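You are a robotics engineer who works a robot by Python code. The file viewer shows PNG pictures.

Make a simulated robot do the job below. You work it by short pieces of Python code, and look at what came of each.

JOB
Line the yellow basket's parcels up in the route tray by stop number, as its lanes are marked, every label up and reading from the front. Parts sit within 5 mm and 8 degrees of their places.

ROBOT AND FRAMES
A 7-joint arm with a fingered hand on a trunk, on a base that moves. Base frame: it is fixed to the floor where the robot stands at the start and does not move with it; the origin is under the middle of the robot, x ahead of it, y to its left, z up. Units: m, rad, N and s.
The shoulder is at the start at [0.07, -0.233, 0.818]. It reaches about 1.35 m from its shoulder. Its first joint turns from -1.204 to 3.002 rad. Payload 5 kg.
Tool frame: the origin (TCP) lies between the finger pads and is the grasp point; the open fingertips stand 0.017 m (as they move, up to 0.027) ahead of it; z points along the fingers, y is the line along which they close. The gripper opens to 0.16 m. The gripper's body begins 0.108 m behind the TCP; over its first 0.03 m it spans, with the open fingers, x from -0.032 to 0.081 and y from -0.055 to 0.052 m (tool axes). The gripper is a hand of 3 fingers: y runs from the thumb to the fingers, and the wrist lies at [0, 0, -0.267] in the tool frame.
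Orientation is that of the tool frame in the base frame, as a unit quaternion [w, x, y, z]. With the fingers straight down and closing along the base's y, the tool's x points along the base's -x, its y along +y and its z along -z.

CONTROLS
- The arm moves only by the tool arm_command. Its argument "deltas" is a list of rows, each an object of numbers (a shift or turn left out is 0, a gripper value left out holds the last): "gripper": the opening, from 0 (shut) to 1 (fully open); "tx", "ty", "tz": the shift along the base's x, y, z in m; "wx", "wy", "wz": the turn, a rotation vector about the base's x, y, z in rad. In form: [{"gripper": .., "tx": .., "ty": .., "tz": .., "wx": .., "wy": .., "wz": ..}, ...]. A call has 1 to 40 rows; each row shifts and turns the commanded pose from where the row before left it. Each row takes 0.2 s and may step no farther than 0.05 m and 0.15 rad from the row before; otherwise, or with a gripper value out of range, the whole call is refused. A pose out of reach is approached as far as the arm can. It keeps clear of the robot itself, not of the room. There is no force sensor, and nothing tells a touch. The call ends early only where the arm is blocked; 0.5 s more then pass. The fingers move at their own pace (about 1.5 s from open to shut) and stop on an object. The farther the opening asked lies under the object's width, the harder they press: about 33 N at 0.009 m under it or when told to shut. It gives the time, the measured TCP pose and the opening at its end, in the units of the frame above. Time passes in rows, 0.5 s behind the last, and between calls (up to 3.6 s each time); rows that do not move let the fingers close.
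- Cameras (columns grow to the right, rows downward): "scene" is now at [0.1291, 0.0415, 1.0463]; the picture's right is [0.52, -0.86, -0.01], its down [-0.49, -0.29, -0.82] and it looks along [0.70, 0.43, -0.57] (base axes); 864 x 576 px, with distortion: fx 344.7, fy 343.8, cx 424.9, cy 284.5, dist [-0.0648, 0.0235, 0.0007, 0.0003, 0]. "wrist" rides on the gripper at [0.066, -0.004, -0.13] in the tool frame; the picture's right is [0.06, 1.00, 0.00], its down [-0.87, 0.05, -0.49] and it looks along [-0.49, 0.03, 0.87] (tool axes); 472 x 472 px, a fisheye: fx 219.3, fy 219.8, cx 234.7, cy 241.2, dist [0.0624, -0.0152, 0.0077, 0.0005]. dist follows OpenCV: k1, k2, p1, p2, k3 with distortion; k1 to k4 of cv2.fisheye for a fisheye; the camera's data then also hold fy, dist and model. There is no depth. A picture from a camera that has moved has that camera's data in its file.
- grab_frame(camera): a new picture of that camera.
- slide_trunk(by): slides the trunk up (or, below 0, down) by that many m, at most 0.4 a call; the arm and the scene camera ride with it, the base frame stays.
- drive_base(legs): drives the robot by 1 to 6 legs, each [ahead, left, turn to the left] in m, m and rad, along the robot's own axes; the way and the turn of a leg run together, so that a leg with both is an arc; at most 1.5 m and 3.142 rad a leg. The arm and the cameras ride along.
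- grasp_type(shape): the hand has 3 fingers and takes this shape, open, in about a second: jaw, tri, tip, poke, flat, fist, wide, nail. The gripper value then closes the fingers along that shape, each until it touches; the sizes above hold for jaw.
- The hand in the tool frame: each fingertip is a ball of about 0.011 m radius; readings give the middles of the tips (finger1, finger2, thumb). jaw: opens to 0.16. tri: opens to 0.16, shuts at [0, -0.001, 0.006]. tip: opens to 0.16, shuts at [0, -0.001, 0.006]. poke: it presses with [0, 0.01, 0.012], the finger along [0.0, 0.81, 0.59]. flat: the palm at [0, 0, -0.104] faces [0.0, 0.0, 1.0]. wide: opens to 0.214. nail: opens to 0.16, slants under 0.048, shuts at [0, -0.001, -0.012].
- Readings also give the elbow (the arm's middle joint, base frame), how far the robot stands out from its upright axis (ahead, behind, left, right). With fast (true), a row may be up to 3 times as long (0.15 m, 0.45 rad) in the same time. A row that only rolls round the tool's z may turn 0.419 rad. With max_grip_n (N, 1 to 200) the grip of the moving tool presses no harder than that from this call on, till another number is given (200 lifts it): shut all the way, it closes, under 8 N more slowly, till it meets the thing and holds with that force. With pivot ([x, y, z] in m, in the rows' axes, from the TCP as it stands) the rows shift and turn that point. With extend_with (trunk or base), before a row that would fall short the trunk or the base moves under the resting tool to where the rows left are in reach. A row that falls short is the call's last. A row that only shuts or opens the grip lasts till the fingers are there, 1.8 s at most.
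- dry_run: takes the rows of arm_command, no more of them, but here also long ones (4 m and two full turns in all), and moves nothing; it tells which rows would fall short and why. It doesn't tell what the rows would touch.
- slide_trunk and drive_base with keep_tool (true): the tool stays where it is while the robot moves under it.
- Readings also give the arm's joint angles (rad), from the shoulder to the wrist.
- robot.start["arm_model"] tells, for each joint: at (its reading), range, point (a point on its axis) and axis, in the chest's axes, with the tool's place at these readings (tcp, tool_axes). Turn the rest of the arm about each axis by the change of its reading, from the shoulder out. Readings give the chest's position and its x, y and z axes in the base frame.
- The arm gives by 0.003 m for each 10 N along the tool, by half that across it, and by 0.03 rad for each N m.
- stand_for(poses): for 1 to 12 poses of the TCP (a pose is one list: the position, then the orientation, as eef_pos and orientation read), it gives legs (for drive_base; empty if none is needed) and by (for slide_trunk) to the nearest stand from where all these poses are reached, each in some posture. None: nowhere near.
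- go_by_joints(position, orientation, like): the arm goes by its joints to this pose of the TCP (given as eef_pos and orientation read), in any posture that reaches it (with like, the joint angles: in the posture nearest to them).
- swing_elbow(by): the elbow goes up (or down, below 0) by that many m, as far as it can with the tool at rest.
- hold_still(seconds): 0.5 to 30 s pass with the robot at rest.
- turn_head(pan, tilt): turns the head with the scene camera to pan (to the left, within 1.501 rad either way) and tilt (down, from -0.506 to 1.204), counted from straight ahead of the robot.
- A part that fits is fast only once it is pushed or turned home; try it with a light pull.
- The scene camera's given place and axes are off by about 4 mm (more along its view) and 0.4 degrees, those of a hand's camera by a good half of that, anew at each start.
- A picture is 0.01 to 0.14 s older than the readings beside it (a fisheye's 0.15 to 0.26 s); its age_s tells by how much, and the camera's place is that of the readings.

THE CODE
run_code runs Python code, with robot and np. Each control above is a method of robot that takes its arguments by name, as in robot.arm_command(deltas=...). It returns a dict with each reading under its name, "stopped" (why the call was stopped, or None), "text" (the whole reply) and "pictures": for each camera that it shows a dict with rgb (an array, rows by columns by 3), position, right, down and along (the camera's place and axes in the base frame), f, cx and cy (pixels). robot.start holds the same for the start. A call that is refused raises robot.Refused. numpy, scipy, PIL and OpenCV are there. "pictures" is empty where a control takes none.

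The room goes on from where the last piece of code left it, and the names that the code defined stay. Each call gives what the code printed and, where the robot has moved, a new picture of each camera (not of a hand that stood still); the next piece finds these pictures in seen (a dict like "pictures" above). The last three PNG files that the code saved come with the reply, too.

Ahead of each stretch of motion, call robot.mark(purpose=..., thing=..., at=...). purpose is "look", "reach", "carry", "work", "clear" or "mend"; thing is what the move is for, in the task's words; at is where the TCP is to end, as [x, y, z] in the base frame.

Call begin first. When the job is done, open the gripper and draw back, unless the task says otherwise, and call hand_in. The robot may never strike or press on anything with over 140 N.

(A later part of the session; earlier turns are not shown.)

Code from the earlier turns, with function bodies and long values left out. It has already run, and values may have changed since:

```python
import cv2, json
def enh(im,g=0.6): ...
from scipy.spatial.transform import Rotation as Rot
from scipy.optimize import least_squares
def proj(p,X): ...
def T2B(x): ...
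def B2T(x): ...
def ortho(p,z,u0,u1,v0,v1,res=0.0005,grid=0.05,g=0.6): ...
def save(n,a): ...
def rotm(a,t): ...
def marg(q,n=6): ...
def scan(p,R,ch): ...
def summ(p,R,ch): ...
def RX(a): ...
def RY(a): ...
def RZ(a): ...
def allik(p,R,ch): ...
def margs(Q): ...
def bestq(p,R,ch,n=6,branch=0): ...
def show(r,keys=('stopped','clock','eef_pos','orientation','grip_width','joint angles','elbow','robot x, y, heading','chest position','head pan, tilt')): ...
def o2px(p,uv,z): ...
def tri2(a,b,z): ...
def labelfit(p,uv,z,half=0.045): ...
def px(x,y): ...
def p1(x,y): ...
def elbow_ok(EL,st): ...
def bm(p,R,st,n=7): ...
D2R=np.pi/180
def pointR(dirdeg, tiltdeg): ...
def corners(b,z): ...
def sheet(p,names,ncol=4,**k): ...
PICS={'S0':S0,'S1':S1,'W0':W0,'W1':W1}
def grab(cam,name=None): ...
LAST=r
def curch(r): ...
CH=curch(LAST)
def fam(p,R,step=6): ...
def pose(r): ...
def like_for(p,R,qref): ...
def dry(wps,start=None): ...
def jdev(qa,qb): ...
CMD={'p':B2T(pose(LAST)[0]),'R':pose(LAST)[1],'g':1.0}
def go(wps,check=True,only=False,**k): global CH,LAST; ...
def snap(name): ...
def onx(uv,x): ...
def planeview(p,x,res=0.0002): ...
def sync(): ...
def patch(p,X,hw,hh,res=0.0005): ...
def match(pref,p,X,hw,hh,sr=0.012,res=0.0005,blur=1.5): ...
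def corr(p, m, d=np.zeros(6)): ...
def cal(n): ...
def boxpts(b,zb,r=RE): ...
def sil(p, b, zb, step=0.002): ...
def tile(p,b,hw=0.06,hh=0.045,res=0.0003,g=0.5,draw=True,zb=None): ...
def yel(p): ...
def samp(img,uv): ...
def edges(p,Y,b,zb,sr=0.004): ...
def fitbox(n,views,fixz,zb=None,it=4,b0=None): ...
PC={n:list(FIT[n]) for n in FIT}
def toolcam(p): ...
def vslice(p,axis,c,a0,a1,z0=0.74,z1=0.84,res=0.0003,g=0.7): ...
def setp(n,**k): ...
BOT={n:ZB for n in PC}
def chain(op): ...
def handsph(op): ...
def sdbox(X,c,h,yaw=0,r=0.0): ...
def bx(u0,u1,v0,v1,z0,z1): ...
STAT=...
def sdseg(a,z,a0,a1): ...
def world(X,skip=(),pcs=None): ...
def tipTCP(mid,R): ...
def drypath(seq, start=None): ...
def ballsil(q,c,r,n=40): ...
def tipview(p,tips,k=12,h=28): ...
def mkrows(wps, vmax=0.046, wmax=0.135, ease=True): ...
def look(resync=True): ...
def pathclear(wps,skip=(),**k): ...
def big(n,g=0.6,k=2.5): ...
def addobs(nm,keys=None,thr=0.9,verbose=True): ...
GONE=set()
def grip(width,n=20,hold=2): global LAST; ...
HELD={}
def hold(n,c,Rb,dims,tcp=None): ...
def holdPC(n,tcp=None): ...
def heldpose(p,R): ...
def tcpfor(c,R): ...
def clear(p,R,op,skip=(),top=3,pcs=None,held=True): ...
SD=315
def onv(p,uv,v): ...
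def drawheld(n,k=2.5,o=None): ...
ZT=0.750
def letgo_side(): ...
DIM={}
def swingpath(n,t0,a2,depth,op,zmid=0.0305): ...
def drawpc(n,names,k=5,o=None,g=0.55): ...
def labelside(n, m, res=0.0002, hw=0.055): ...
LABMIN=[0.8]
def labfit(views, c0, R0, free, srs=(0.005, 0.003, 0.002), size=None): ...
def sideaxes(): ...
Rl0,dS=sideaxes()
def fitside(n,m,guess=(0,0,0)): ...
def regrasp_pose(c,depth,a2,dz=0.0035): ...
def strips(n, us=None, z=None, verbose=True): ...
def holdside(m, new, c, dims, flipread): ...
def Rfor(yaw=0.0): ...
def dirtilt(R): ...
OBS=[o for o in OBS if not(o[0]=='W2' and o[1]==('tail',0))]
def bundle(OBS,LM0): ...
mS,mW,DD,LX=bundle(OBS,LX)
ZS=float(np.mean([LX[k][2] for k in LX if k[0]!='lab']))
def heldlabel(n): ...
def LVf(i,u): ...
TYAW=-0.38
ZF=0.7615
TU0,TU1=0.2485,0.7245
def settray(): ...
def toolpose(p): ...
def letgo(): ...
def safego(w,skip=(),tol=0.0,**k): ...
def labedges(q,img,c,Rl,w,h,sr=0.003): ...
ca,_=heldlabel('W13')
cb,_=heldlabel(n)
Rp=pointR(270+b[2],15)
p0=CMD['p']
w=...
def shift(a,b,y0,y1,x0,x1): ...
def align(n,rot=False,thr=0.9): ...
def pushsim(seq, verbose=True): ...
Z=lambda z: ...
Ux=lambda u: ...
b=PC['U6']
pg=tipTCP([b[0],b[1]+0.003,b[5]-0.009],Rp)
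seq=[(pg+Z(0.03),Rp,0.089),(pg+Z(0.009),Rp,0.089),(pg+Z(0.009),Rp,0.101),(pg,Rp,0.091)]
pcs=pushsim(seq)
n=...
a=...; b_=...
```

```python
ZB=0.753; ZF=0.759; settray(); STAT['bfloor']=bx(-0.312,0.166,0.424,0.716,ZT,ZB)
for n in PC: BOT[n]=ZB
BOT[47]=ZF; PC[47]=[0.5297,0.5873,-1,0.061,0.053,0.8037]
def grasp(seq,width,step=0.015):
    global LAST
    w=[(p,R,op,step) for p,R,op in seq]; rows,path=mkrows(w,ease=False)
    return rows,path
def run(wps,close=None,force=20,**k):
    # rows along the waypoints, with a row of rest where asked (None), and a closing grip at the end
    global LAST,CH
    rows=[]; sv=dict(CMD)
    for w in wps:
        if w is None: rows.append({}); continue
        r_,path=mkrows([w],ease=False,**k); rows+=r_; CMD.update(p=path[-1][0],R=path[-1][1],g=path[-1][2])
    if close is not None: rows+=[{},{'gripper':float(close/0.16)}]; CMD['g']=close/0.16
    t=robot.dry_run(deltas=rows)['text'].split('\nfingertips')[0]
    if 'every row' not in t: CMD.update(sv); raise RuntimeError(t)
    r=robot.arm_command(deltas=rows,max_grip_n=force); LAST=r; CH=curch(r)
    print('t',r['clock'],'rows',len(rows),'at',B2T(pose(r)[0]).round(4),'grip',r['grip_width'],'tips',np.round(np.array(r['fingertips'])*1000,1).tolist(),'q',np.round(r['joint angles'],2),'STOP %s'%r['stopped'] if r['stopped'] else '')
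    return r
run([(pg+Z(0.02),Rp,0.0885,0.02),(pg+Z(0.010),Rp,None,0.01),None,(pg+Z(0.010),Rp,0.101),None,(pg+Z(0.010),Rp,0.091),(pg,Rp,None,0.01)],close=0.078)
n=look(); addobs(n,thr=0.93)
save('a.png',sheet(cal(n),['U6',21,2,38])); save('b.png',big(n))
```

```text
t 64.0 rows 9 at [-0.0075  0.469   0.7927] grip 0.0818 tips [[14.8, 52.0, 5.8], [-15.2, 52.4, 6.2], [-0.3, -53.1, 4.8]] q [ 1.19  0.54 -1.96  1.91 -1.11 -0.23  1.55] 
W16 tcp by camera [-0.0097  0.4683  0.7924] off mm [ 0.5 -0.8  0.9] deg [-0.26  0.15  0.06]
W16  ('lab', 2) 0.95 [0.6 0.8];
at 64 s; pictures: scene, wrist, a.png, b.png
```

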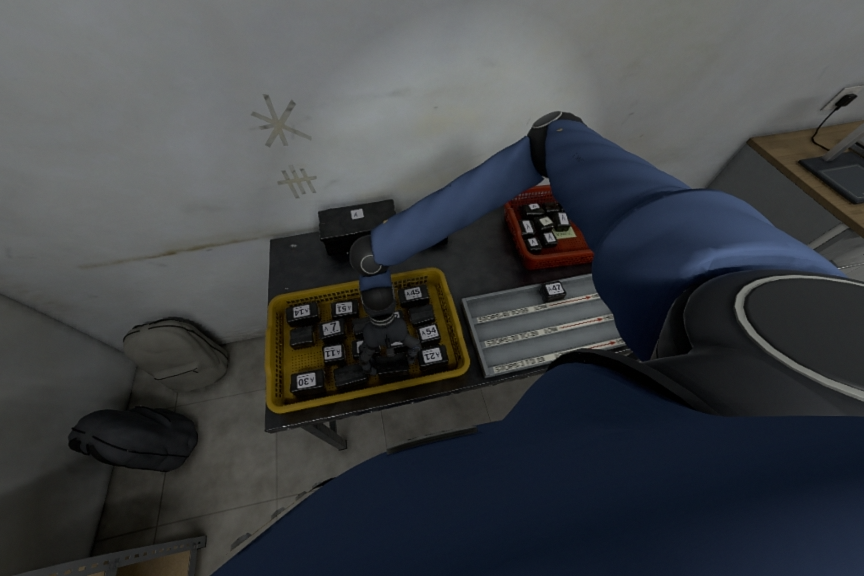

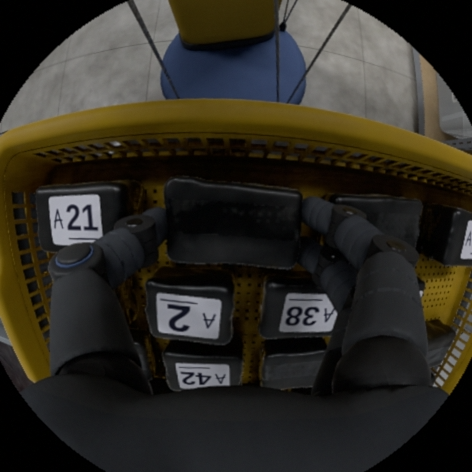

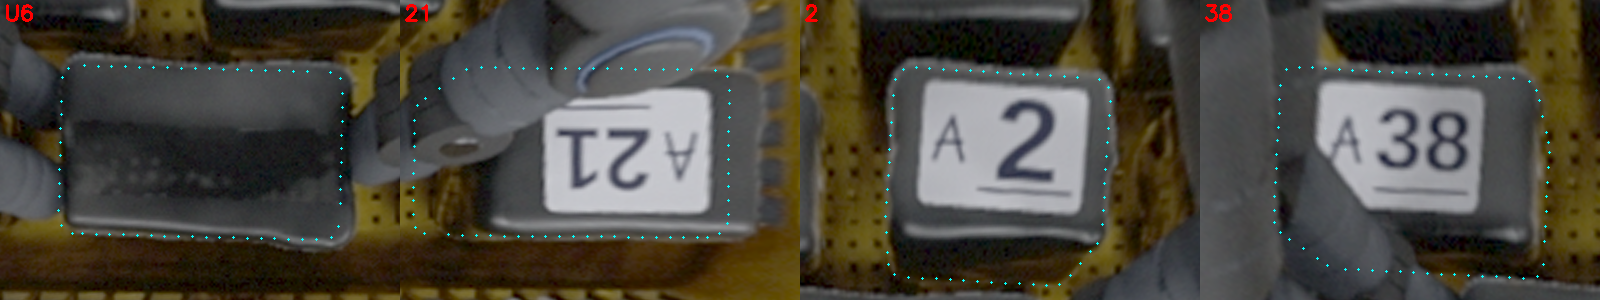

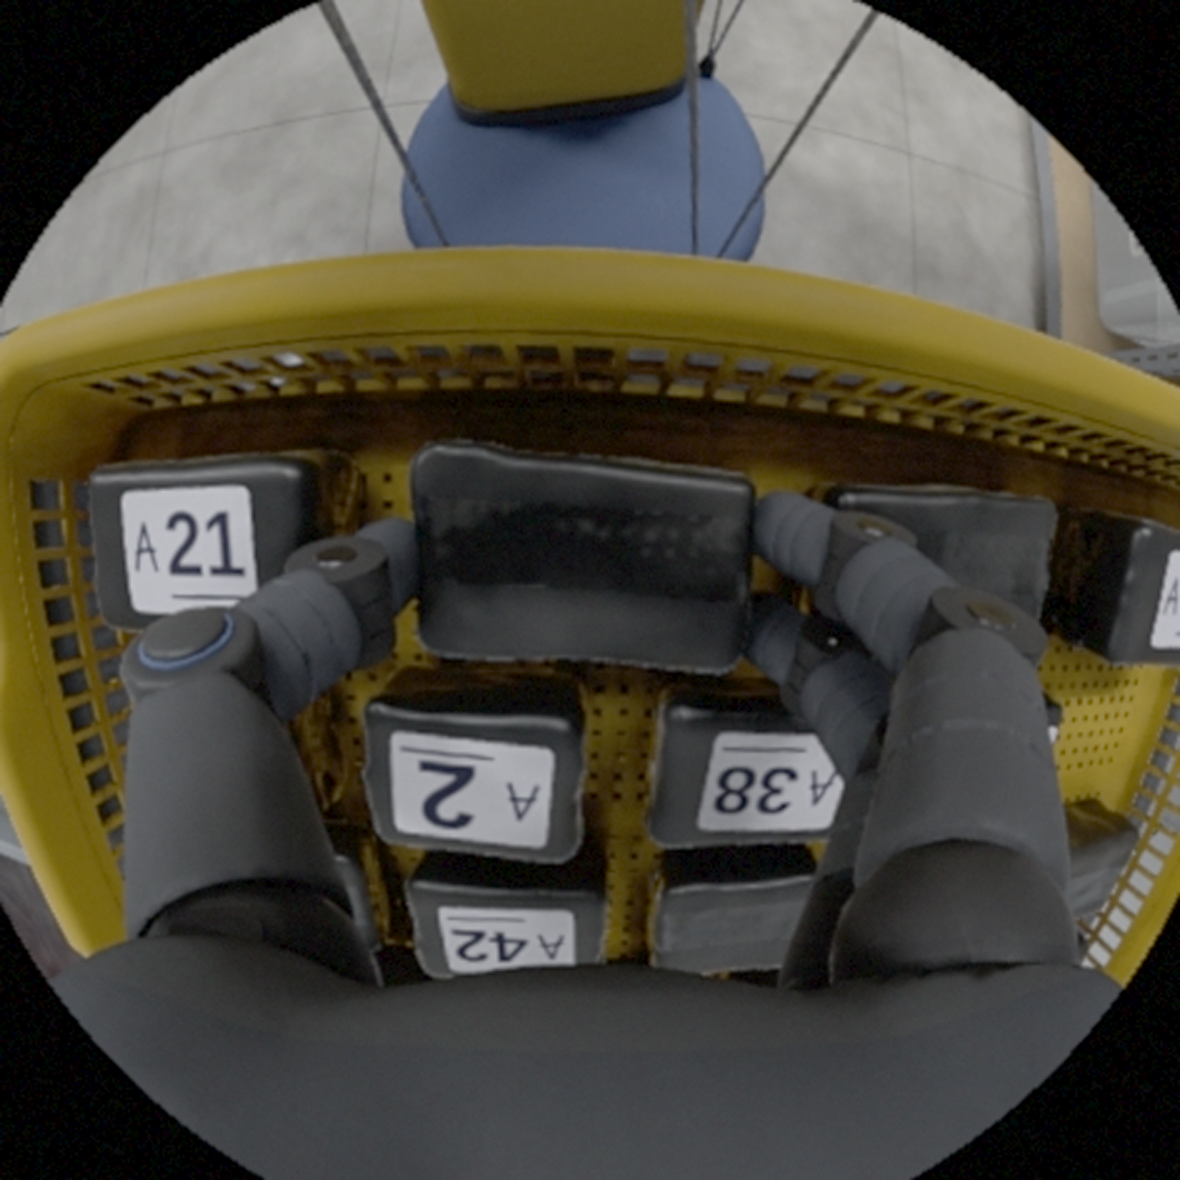

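```python
setp(21,u=PC[21][0]+0.0072); GONE.add(('lab',21))
setp('U6',v=PC['U6'][1]+0.0006,u=PC['U6'][0]+0.001,L=0.085,D=0.053); holdPC('U6')
SC=np.array([0.86,0.412])
def to_station(a1,lift=0.06,via=None):
    Rs1=pointR(SD,-(90-a1)); ps1=tcpfor([SC[0],SC[1],ZT+HELD['dims'][1]/2],Rs1); p0=CMD['p']; d0=dirtilt(CMD['R'])[0]
    zc=0.885; um=max(0.32,p0[0]+0.25)
    if via is None: via=[(p0+[0.05,0,zc-p0[2]],pointR(d0+3,a1-5),None),((um,0.49,zc),pointR((d0+SD)/2,-22),None)]
    w=[(p0+[0,0,lift],CMD['R'],None,0.03)]+via+[((0.73,0.44,0.865),pointR(SD-3,-62),None),(ps1+[-0.012,0,0.05],Rs1,None),(ps1+[-0.003,0.001,0.014],Rs1,None,0.025)]
    print('fingers at rest:',clear(ps1,Rs1,HELD['dims'][0],held=False,top=2))
    robot.mark(purpose='carry',thing='label-down parcel, onto its side on the table',at=T2B(ps1).round(3).tolist())
    safego(w,tol=0.5); n=look(); return Rs1,n
def flip(Rs1,a1,a2,depth):
    c,Rb=heldpose(CMD['p'],CMD['R']); L=HELD['dims'][0]
    pd=tcpfor([c[0],c[1],ZT+HELD['dims'][1]/2-0.0005],Rs1)
    go([(pd,Rs1,None,0.007)],ease=False); n=look(); m=letgo_side()
    robot.mark(purpose='reach',thing='parcel on its side, from the label side',at=T2B(pd).round(3).tolist())
    grip(L+0.022); w=swingpath(m,-(90-a1),a2,depth,L+0.022); 
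    w=[(p+np.array([0.003,-0.002,-0.002])*(i+1)/4,R,o) for i,(p,R,o) in enumerate(w)]
    safego(w,ease=False,tol=0.0); n=look(); return n
Rs1,n=to_station(15)
save('a.png',drawheld(n,4)[500:1300,400:1500])
n=flip(Rs1,15,68,0.014)
c,Rl=fitside(n,'U6'); save('b.png',drawpc(n,['U6'])[750:1550,500:1900])
```

```text
held U6 centre in tool mm [-1.9 -0.6 18.6] dims [0.085  0.053  0.0419]
fingers at rest: [(2.5, 'table', 'f10'), (82.7, 'endR', 'f20')]
clear ([(6.5, 'bfloor', 'held', 0), (9.2, 21, 'th0', 0), (9.5, 'table', 'held', 0), (13.5, 'U5', 'f20', 0)], 27)
t 72.7 rows 27 at [0.8735 0.3978 0.792 ] err mm [ 3.9 -1.7 -1.5] deg [ 0.4  0.5 -0.3] grip 0.0817 q [-0.3   0.89 -0.22  0.24  0.63  1.81 -0.25] elbow [0.65 0.13 1.16] 
W17 tcp by camera [0.8738 0.3969 0.7909] off mm [ 4.1 -2.7 -2.7] deg [ 0.37  0.56 -0.26]
t 73.5 rows 2 at [0.8739 0.3983 0.7816] err mm [0.1 1.4 2.6] deg [-0.1 -0.3 -0.1] grip 0.0803 q [-0.29  0.9  -0.28  0.23  0.51  1.78 -0.38] elbow [0.65 0.13 1.17] 
W18 tcp by camera [0.8745 0.3992 0.7796] off mm [0.6 2.2 0.5] deg [-0.14 -0.35 -0.12]
t 75.0 grip 0.1049 tips [[0.0159, 0.0642, 0.0063], [-0.0146, 0.0641, 0.0062], [0.0002, -0.0649, 0.0053]] 
clear ([(3.4, 'table', 'f10', 0), (9.2, 'red', 'wrist', 19), (9.8, 'endR', 'palm', 19), (10.1, 'U6', 'f20', 19)], 20)
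t 80.9 rows 20 at [0.8533 0.4205 0.7821] err mm [-2.9  1.1  1.4] deg [-0.2 -0.   0.1] grip 0.105 q [ 1.02  0.94 -2.36  1.02 -1.47 -0.11 -0.27] elbow [0.59 0.48 1.31] 
W19 tcp by camera [0.8522 0.4201 0.7814] off mm [-4.   0.8  0.7] deg [-0.24 -0.17 -0.04]
label off (side, up, nearer) mm [-1.6 -3.  -0.7] centre [0.8486 0.4281 0.7735] turn [ 0.  -3.1 -0. ] [[12, 12, 12, 12]]
at 81 s; pictures: scene, wrist, a.png, b.png
```

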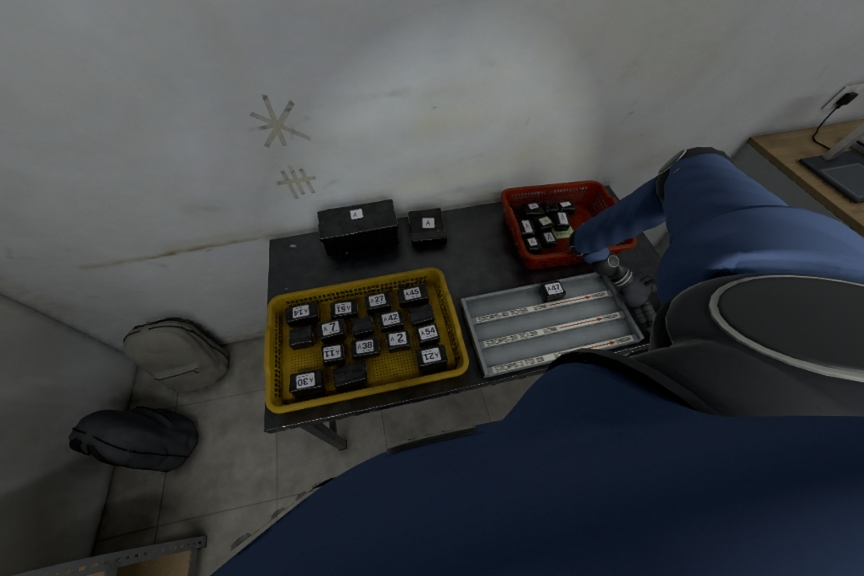

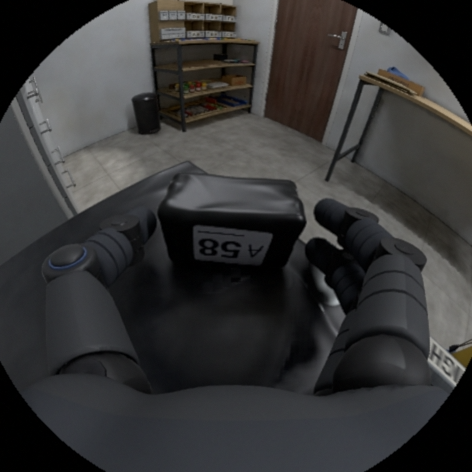

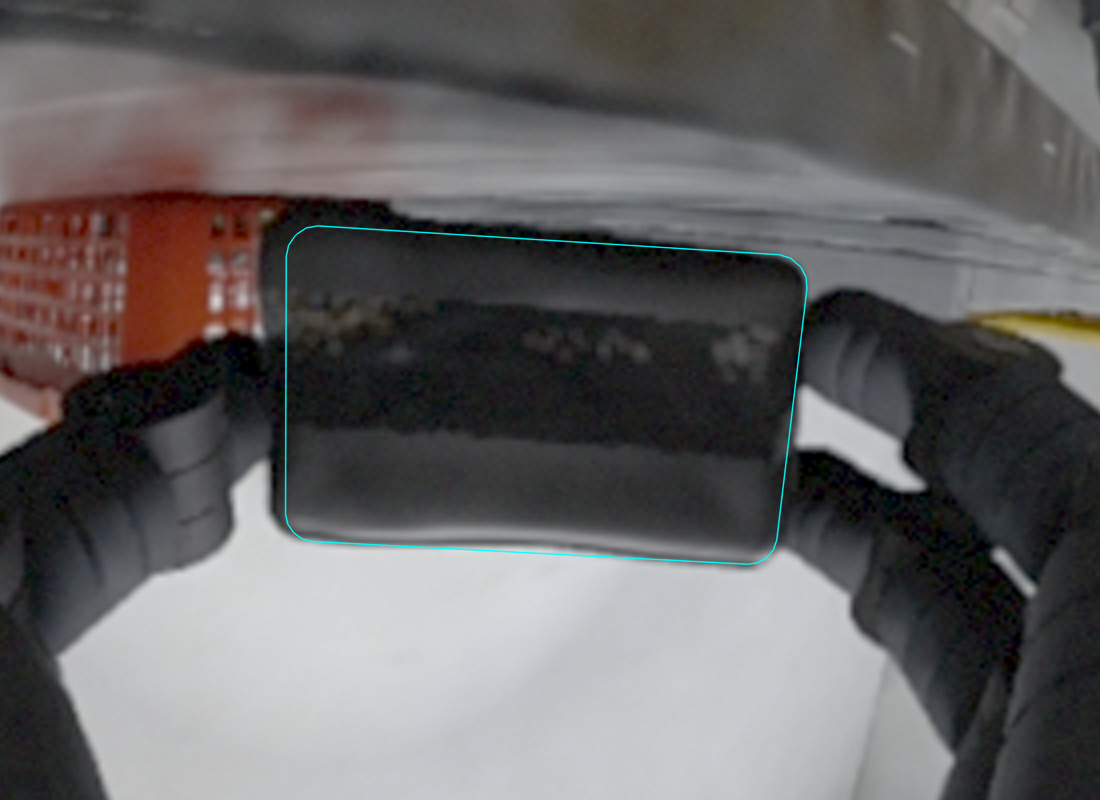

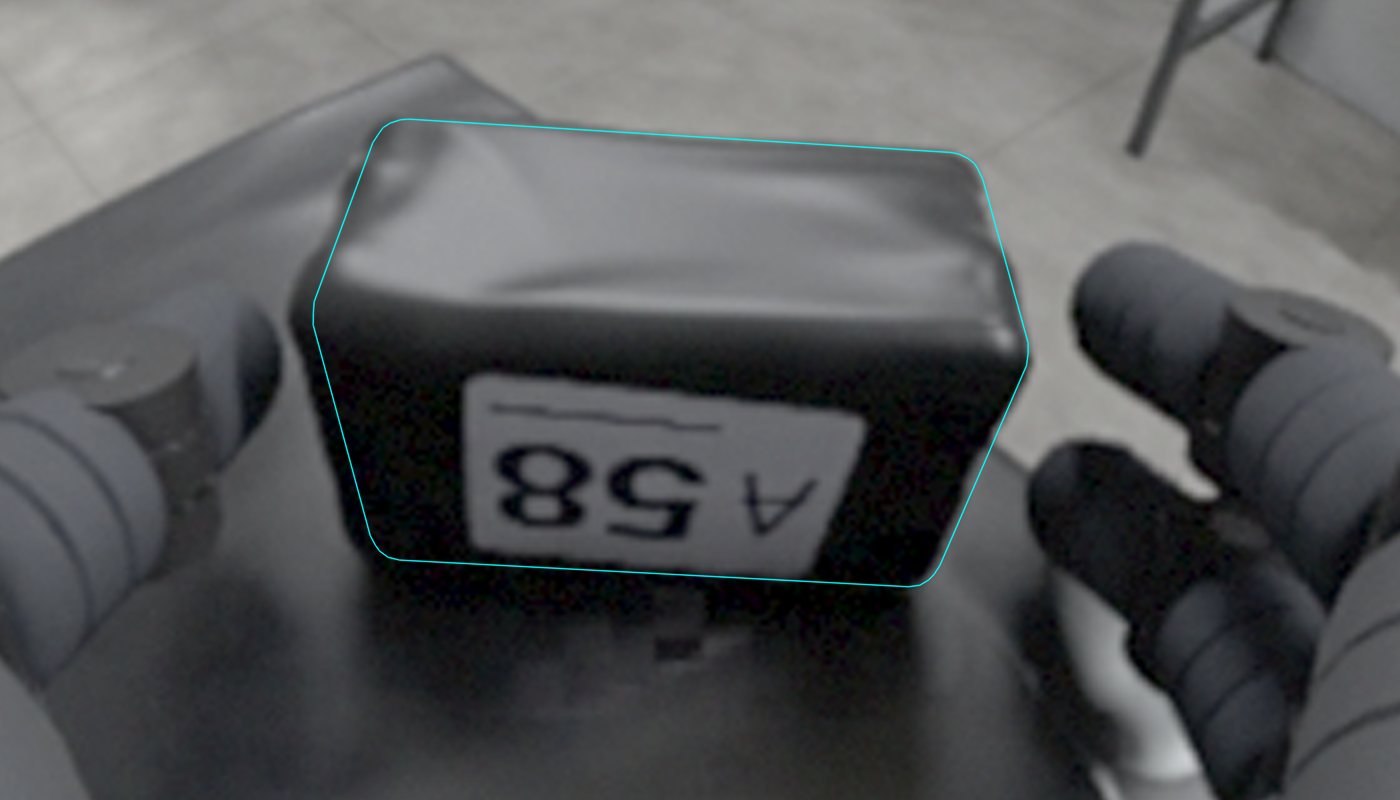

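```python
def fitside(n,m,guess=(0,0,0)):
    Rl0,dS=sideaxes(); b=PC[m]; c0=np.array([b[0],b[1],(b[5]+ZT)/2])-dS*b[4]/2
    c,Rl,w,h,nn=labfit([n],c0+Rl0@np.array(guess),Rl0,[.005,.003,.005,.002,.015,.05,1e-5,1e-5])
    print('label off (side, up, nearer) mm',((c-c0)@Rl0*1000).round(1),'centre',c.round(4),'turn',(Rot.from_matrix(Rl0.T@Rl).as_rotvec()/D2R).round(1),nn); return c,Rl
c,Rl=fitside('W19','U6')
def regrasp(m,new,c,depth,a2,flipread,dims=None):
    L,D,H=dims or DIM[m]; pg,R=regrasp_pose(c,depth,a2,0.003); print('to go mm',((pg-CMD['p'])*1000).round(1))
    robot.mark(purpose='reach',thing='parcel %s'%new,at=T2B(pg).round(3).tolist())
    r=run([(pg,R,L+0.009)],close=L-0.008); n=look(); PC[m][:2]=(c+dS*H/2)[:2]
    c,Rl=fitside(n,m); L=r['grip_width']+0.0022
    holdside(m,new,c,(L,D,H),flipread); HELD['c'][1]=np.mean([np.mean([t[1] for t in r['fingertips'][:2]])-0.011,r['fingertips'][2][1]+0.012]); return n
def to_lane(i,u,hover=0.022,via=None):
    Rf=Rfor(TYAW); d,t=dirtilt(Rf); pf=tcpfor([u,LVf(i,u),ZF+HELD['dims'][2]/2],Rf); p0=CMD['p']; a2=dirtilt(CMD['R'])[1]
    print('end pose',d,t,pf.round(4),'fingers there:',clear(pf,Rf,HELD['dims'][0]+0.005,held=False))
    w=[(p0+[0,0,0.025],pointR(SD,a2-3),None,0.02),(p0+[-0.04,0.015,0.08],pointR(SD+(-5 if abs(d-270)<45 else 10),38),None)]
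    if abs(d-270)>45: w+=[(np.array([*((p0+pf)/2)[:2],0.875]),pointR(385,5),None)]
    w+=[(np.array([pf[0]+0.025,pf[1],0.87]),pointR(d+(3 if abs(d-270)<45 else -6),t+6),None),(pf+Z(hover+0.025),Rf,None),(pf+Z(hover),Rf,None,0.025)]
    robot.mark(purpose='carry',thing='parcel %s'%HELD['n'],at=T2B(pf).round(3).tolist())
    safego(w); n=look(); addobs(n,thr=0.88); align(n); return n
n=regrasp('U6',58,c,0.012,68,True)
u58=TU1-0.029-HELD['dims'][0]/2
n=to_lane(2,u58)
save('b.png',drawheld(n)); save('a.png',ortho(cal(n),ZS,0.48,0.78,0.44,0.66,res=0.0002,grid=0.01))
```

```text
label off (side, up, nearer) mm [-1.1 -3.6 -1.1] centre [0.8486 0.4275 0.7729] turn [ 0.  -0.  -4.1] [[12, 12, 12, 12]]
to go mm [1.1 2.7 0.3]
t 83.3 rows 3 at [0.8537 0.4235 0.7821] grip 0.0814 tips [[14.7, 50.5, 6.1], [-15.0, 49.2, 5.6], [0.7, -55.2, 4.9]] q [ 1.02  0.95 -2.35  1.02 -1.47 -0.11 -0.28] 
W20 tcp by camera [0.8529 0.4256 0.7822] off mm [-0.4  2.8  0.6] deg [ 0.24  0.41 -0.01]
label off (side, up, nearer) mm [-4.6 -1.   1.9] centre [0.8505 0.4321 0.7755] turn [-0.  -0.4 -4.1] [[12, 12, 12, 12]]
held 58 centre in tool mm [-0.1 -2.9 16. ] dims [0.0836 0.053  0.0419]
end pose 269.7 -22.5 [0.6515 0.581  0.7947] fingers there: [(3.9, 'div3', 'f10'), (6.6, 'endR', 'th0'), (12.9, 'back', 'f20')]
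clear ([(3.8, 'back', 'held', 16), (5.3, 'table', 'held', 0), (9.1, 'div3', 'held', 16), (14.4, 'red', 'wrist', 0)], 17)
t 87.2 rows 17 at [0.6529 0.5795 0.8174] err mm [ 1.4 -1.5  0.7] deg [-0.5  0.2 -0.4] grip 0.0816 q [ 1.34  1.65 -2.28  1.83 -0.27 -0.29  0.2 ] elbow [0.77 0.21 1.5 ] 
W21 tcp by camera [0.6518 0.5796 0.817 ] off mm [ 0.3 -1.4  0.3] deg [-0.61  0.11 -0.46]
W21  ('arrow', 1) 0.98 [ 1.9 -0. ]; ('R', 1) 0.94 [0.5 0.1]; ('LOW', 2) 0.89 [ 4.2 -2.1]; ('arrow', 2) 0.92 [ 1.8 -2.2]; ('R', 2) 0.91 [ 0.7 -2.1]; ('tail', 2) 0.90 [ 3.5 -2. ];
aligned by mm [-1.4  0.4  2.6] with 6 marks, rms px 0.4
at 87 s; pictures: scene, wrist, b.png, a.png
```

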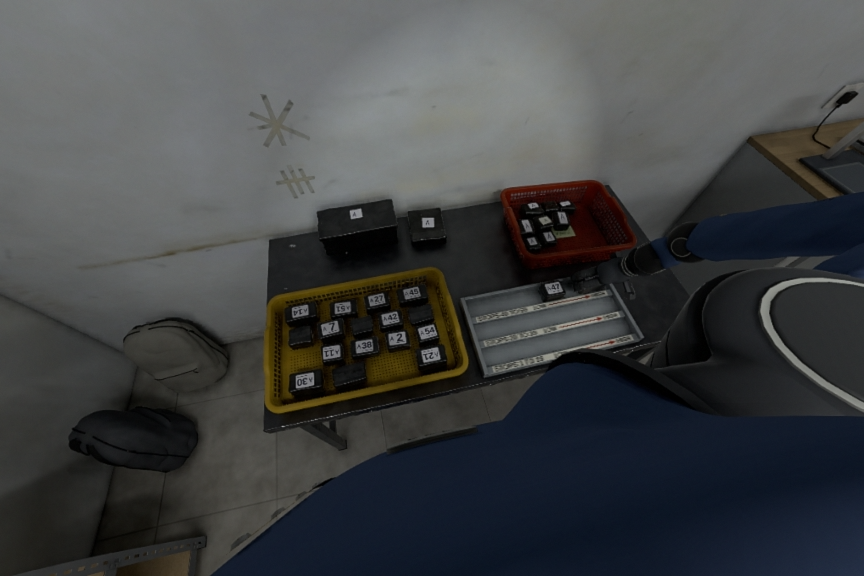

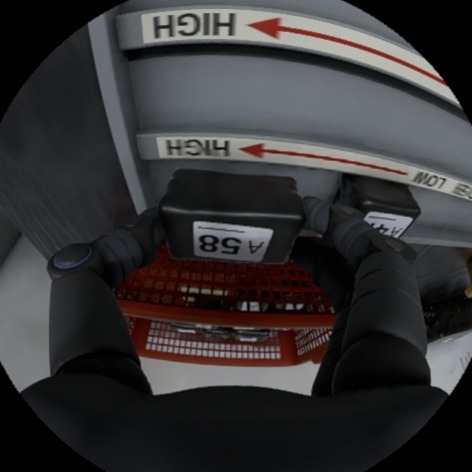

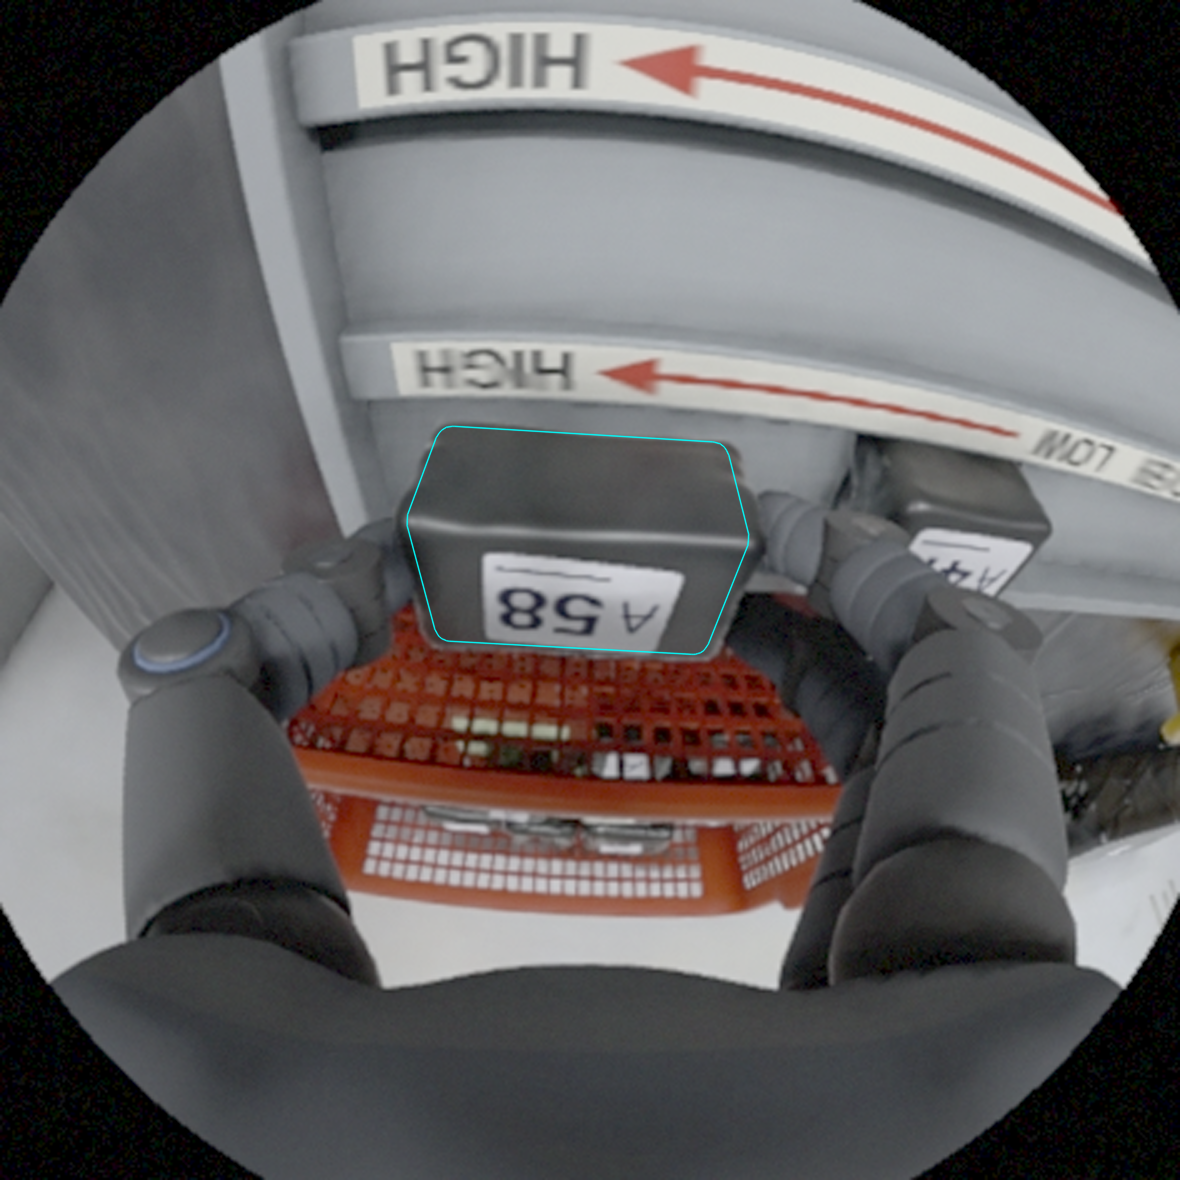

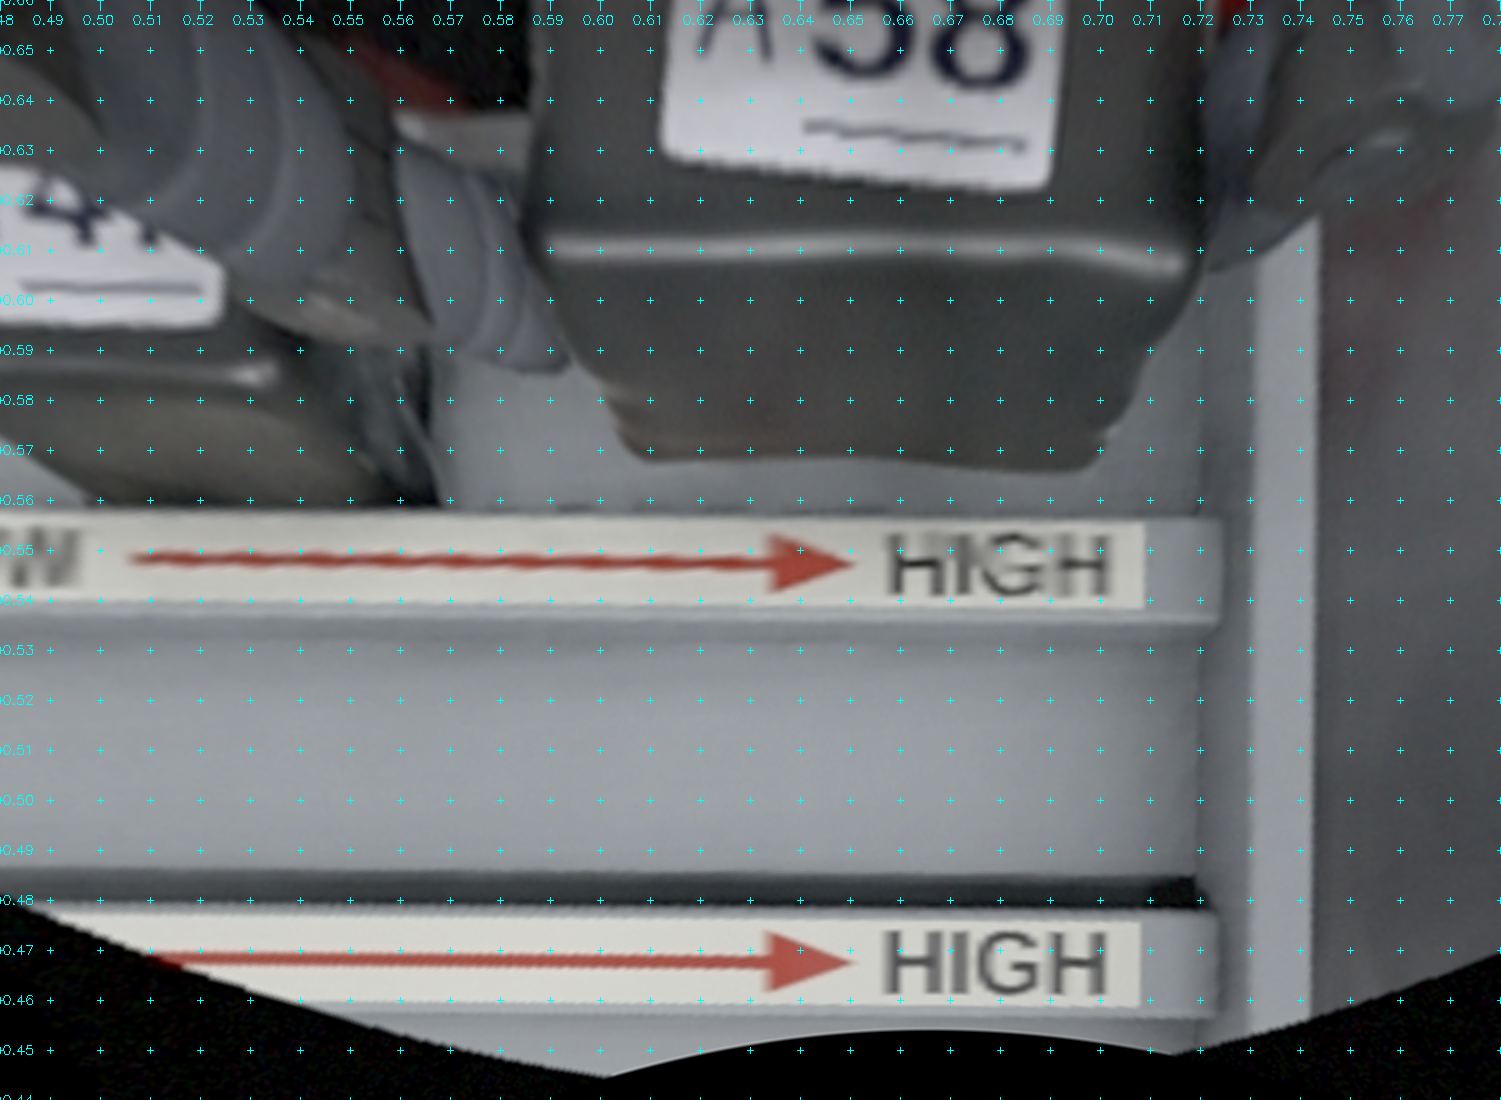

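```python
ZF=0.761; TU1=0.724; settray(); STAT['endR']=bx(TU1,TU1+0.011,0.377,0.63,ZF,0.7835); STAT['endL']=bx(TU0-0.011,TU0,0.377,0.63,ZF,0.7835); STAT['back']=bx(TU0-0.011,TU1+0.011,0.6175,0.63,ZF,0.7835); BOT[47]=ZF
c1,Rl=heldlabel('W21')
def lower(i,u,press=0.0005,yaw=None):
    Rf=Rfor(TYAW if yaw is None else yaw); pf=tcpfor([u,LVf(i,u),ZF+HELD['dims'][2]/2-press],Rf); print('to go mm',((pf-CMD['p'])*1000).round(1))
    w=[(pf+Z(0.0125),Rf,None,0.012),(pf,Rf,None,0.008)]; print(pathclear(w,ease=False)); go(w,ease=False)
def tipmid(): return CMD['p']+0.0058*B2T(CMD['R'][:,2])
lower(2,u58); p_,R_=CMD['p'].copy(),CMD['R']; na=look(False)
L=HELD['dims'][0]; letgo(); op=L+0.005
robot.mark(purpose='work',thing='parcel 58, along its lane',at=T2B(CMD['p']+[0.025,0,0.008]).round(3).tolist())
grip(op); nb=look(False)
print('label shift px',shift(PICS[na]['rgb'].mean(2).astype(np.float32),PICS[nb]['rgb'].mean(2).astype(np.float32),222,262,194,274))
m0=tipmid(); R2=pointR(270+TYAW,-10); uf=TU1-0.0045-L/2
m1=np.array([m0[0],m0[1]-0.001,ZF+0.037]); m2=np.array([uf-L/2+op/2,m1[1],m1[2]])
seq=[(CMD['p'],CMD['R'],op),(tipTCP(m1,R2),R2,op),(tipTCP(m2,R2),R2,op)]
pcs=pushsim(seq); print(PC[58],pcs[58],uf,LAST['fingertips'])
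```

```text
label at [0.6532 0.5868 0.8252] off model mm [-0.9  1.   2.1] turn deg [-0.5  0.4 -4.9] [[7, 7, 0, 12]]
to go mm [  1.1   1.  -23.4]
([(-0.5, 'trayfloor', 'held', 2), (1.0, 'div3', 'held', 1), (3.6, 'back', 'held', 0), (10.5, 'table', 'held', 2)], 3)
t 88.2 rows 3 at [0.6512 0.5816 0.7989] err mm [-0.3  0.6  2.7] deg [0.4 0.1 0.3] grip 0.0799 q [ 1.31  1.61 -2.3   1.8  -0.19 -0.29  0.2 ] elbow [0.77 0.23 1.49] 
W22 tcp by camera [0.65   0.5815 0.7989] off mm [-1.5  0.5  2.7] deg [0.4  0.09 0.24]
t 89.2 grip 0.0887 tips [[0.0153, 0.0541, 0.0052], [-0.0152, 0.0538, 0.0053], [-0.0003, -0.0583, 0.0052]] 
W23 tcp by camera [0.6522 0.5796 0.7961] off mm [ 0.7 -1.3 -0.1] deg [ 0.17 -0.04  0.47]
label shift px (array([ 3.98, -3.57]), 0.279)
  leg (1, 58, 'f1') pushed 24.4 mm, steepest contact 0 deg, leg dz 0 mm
  static {'endR': (np.float64(2.9), 'th0', 1)}
[np.float64(0.6537000000000001), np.float64(0.58718558), np.float64(-0.3799999999999653), np.float64(0.0836), np.float64(0.053), np.float64(0.8029)] [np.float64(0.6780999999999974), np.float64(0.58718558), np.float64(-0.3799999999999653), np.float64(0.0836), np.float64(0.053), np.float64(0.8029)] 0.6777000000000001 [[0.0153, 0.0541, 0.0052], [-0.0152, 0.0538, 0.0053], [-0.0003, -0.0583, 0.0052]]
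at 89 s; pictures: scene, wrist
```

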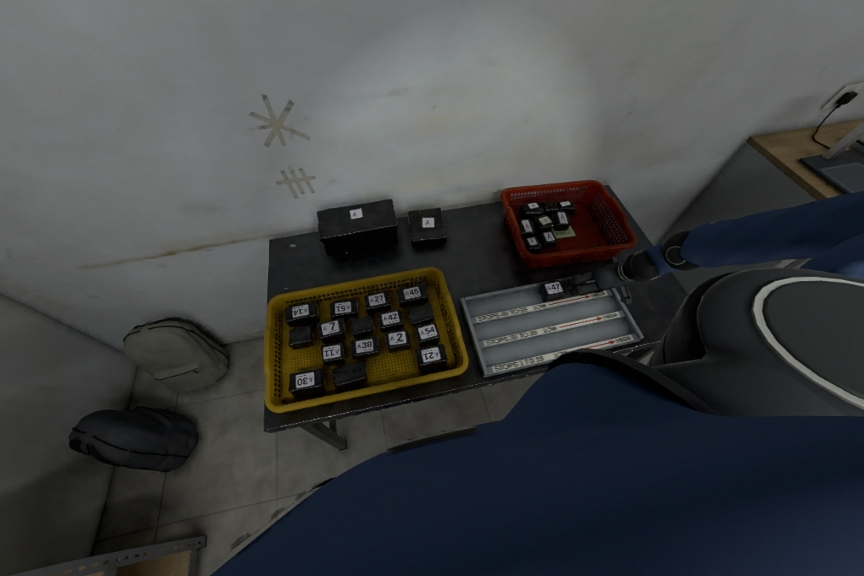

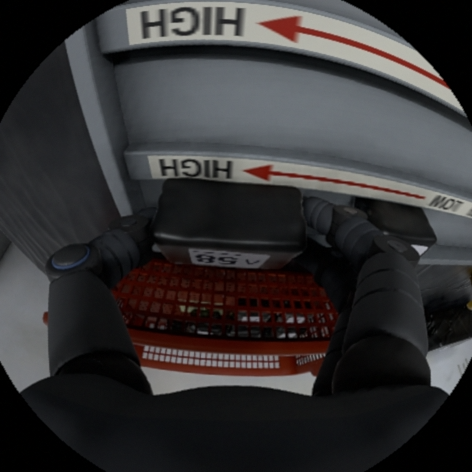

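```python
for n in ('W22','W23'):
    addobs(n,thr=0.88); p_,R_=CMD['p'],CMD['R']; align(n)
save('a.png',np.vstack([big(n,0.5,5)[600:1500,450:2000] for n in('W22','W23')]))
for n in ('W22','W23'):
  for tl in (-15,-25):
    c,Rl,w_,h_,nn=labfit([n],[0.654,0.597,0.808],rotm([1,0,0],tl*D2R)@rotm([0,0,1],-4*D2R),[.005,.008,.008,.15,.02,.03,1e-5,1e-5],srs=(0.006,0.005,0.003,0.002)); print(n,c,Rot.from_matrix(Rl).as_rotvec()/D2R,nn)
S9=grab('scene','S9'); save('b.png',cv2.resize(enh(S9['rgb'][250:340,510:660],0.5),None,fx=10,fy=10,interpolation=cv2.INTER_CUBIC))
```

```text
W22  ('arrow', 1) 0.93 [-1.4  0.5]; ('R', 1) 0.89 [-0.5  0.6]; ('arrow', 2) 0.90 [-1.7  0.3]; ('tail', 2) 0.89 [-4.4  0.8];
aligned by mm [ 1.4 -0.4 -1.3] with 4 marks, rms px 0.66
W23  ('arrow', 1) 0.97 [-0.1  0.4]; ('R', 1) 0.93 [1.4 0.6]; ('arrow', 2) 0.90 [-0.8  2. ];
aligned by mm [-0.1 -0.5 -2.3] with 3 marks, rms px 0.53
W22 [0.6553 0.5976 0.8056] [-18.2819  -0.7368  -4.2493] [[12, 12, 0, 3]]
W22 [0.656  0.6057 0.8028] [-18.9028  -0.4948  -4.0346] [[7, 8, 0, 3]]
W23 [0.6562 0.592  0.8083] [-17.8434  -0.5979  -4.4317] [[12, 12, 6, 11]]
W23 [0.6564 0.5946 0.8076] [-18.9929  -0.6722  -4.4943] [[12, 11, 10, 1]]
at 89 s; pictures: a.png, b.png
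```

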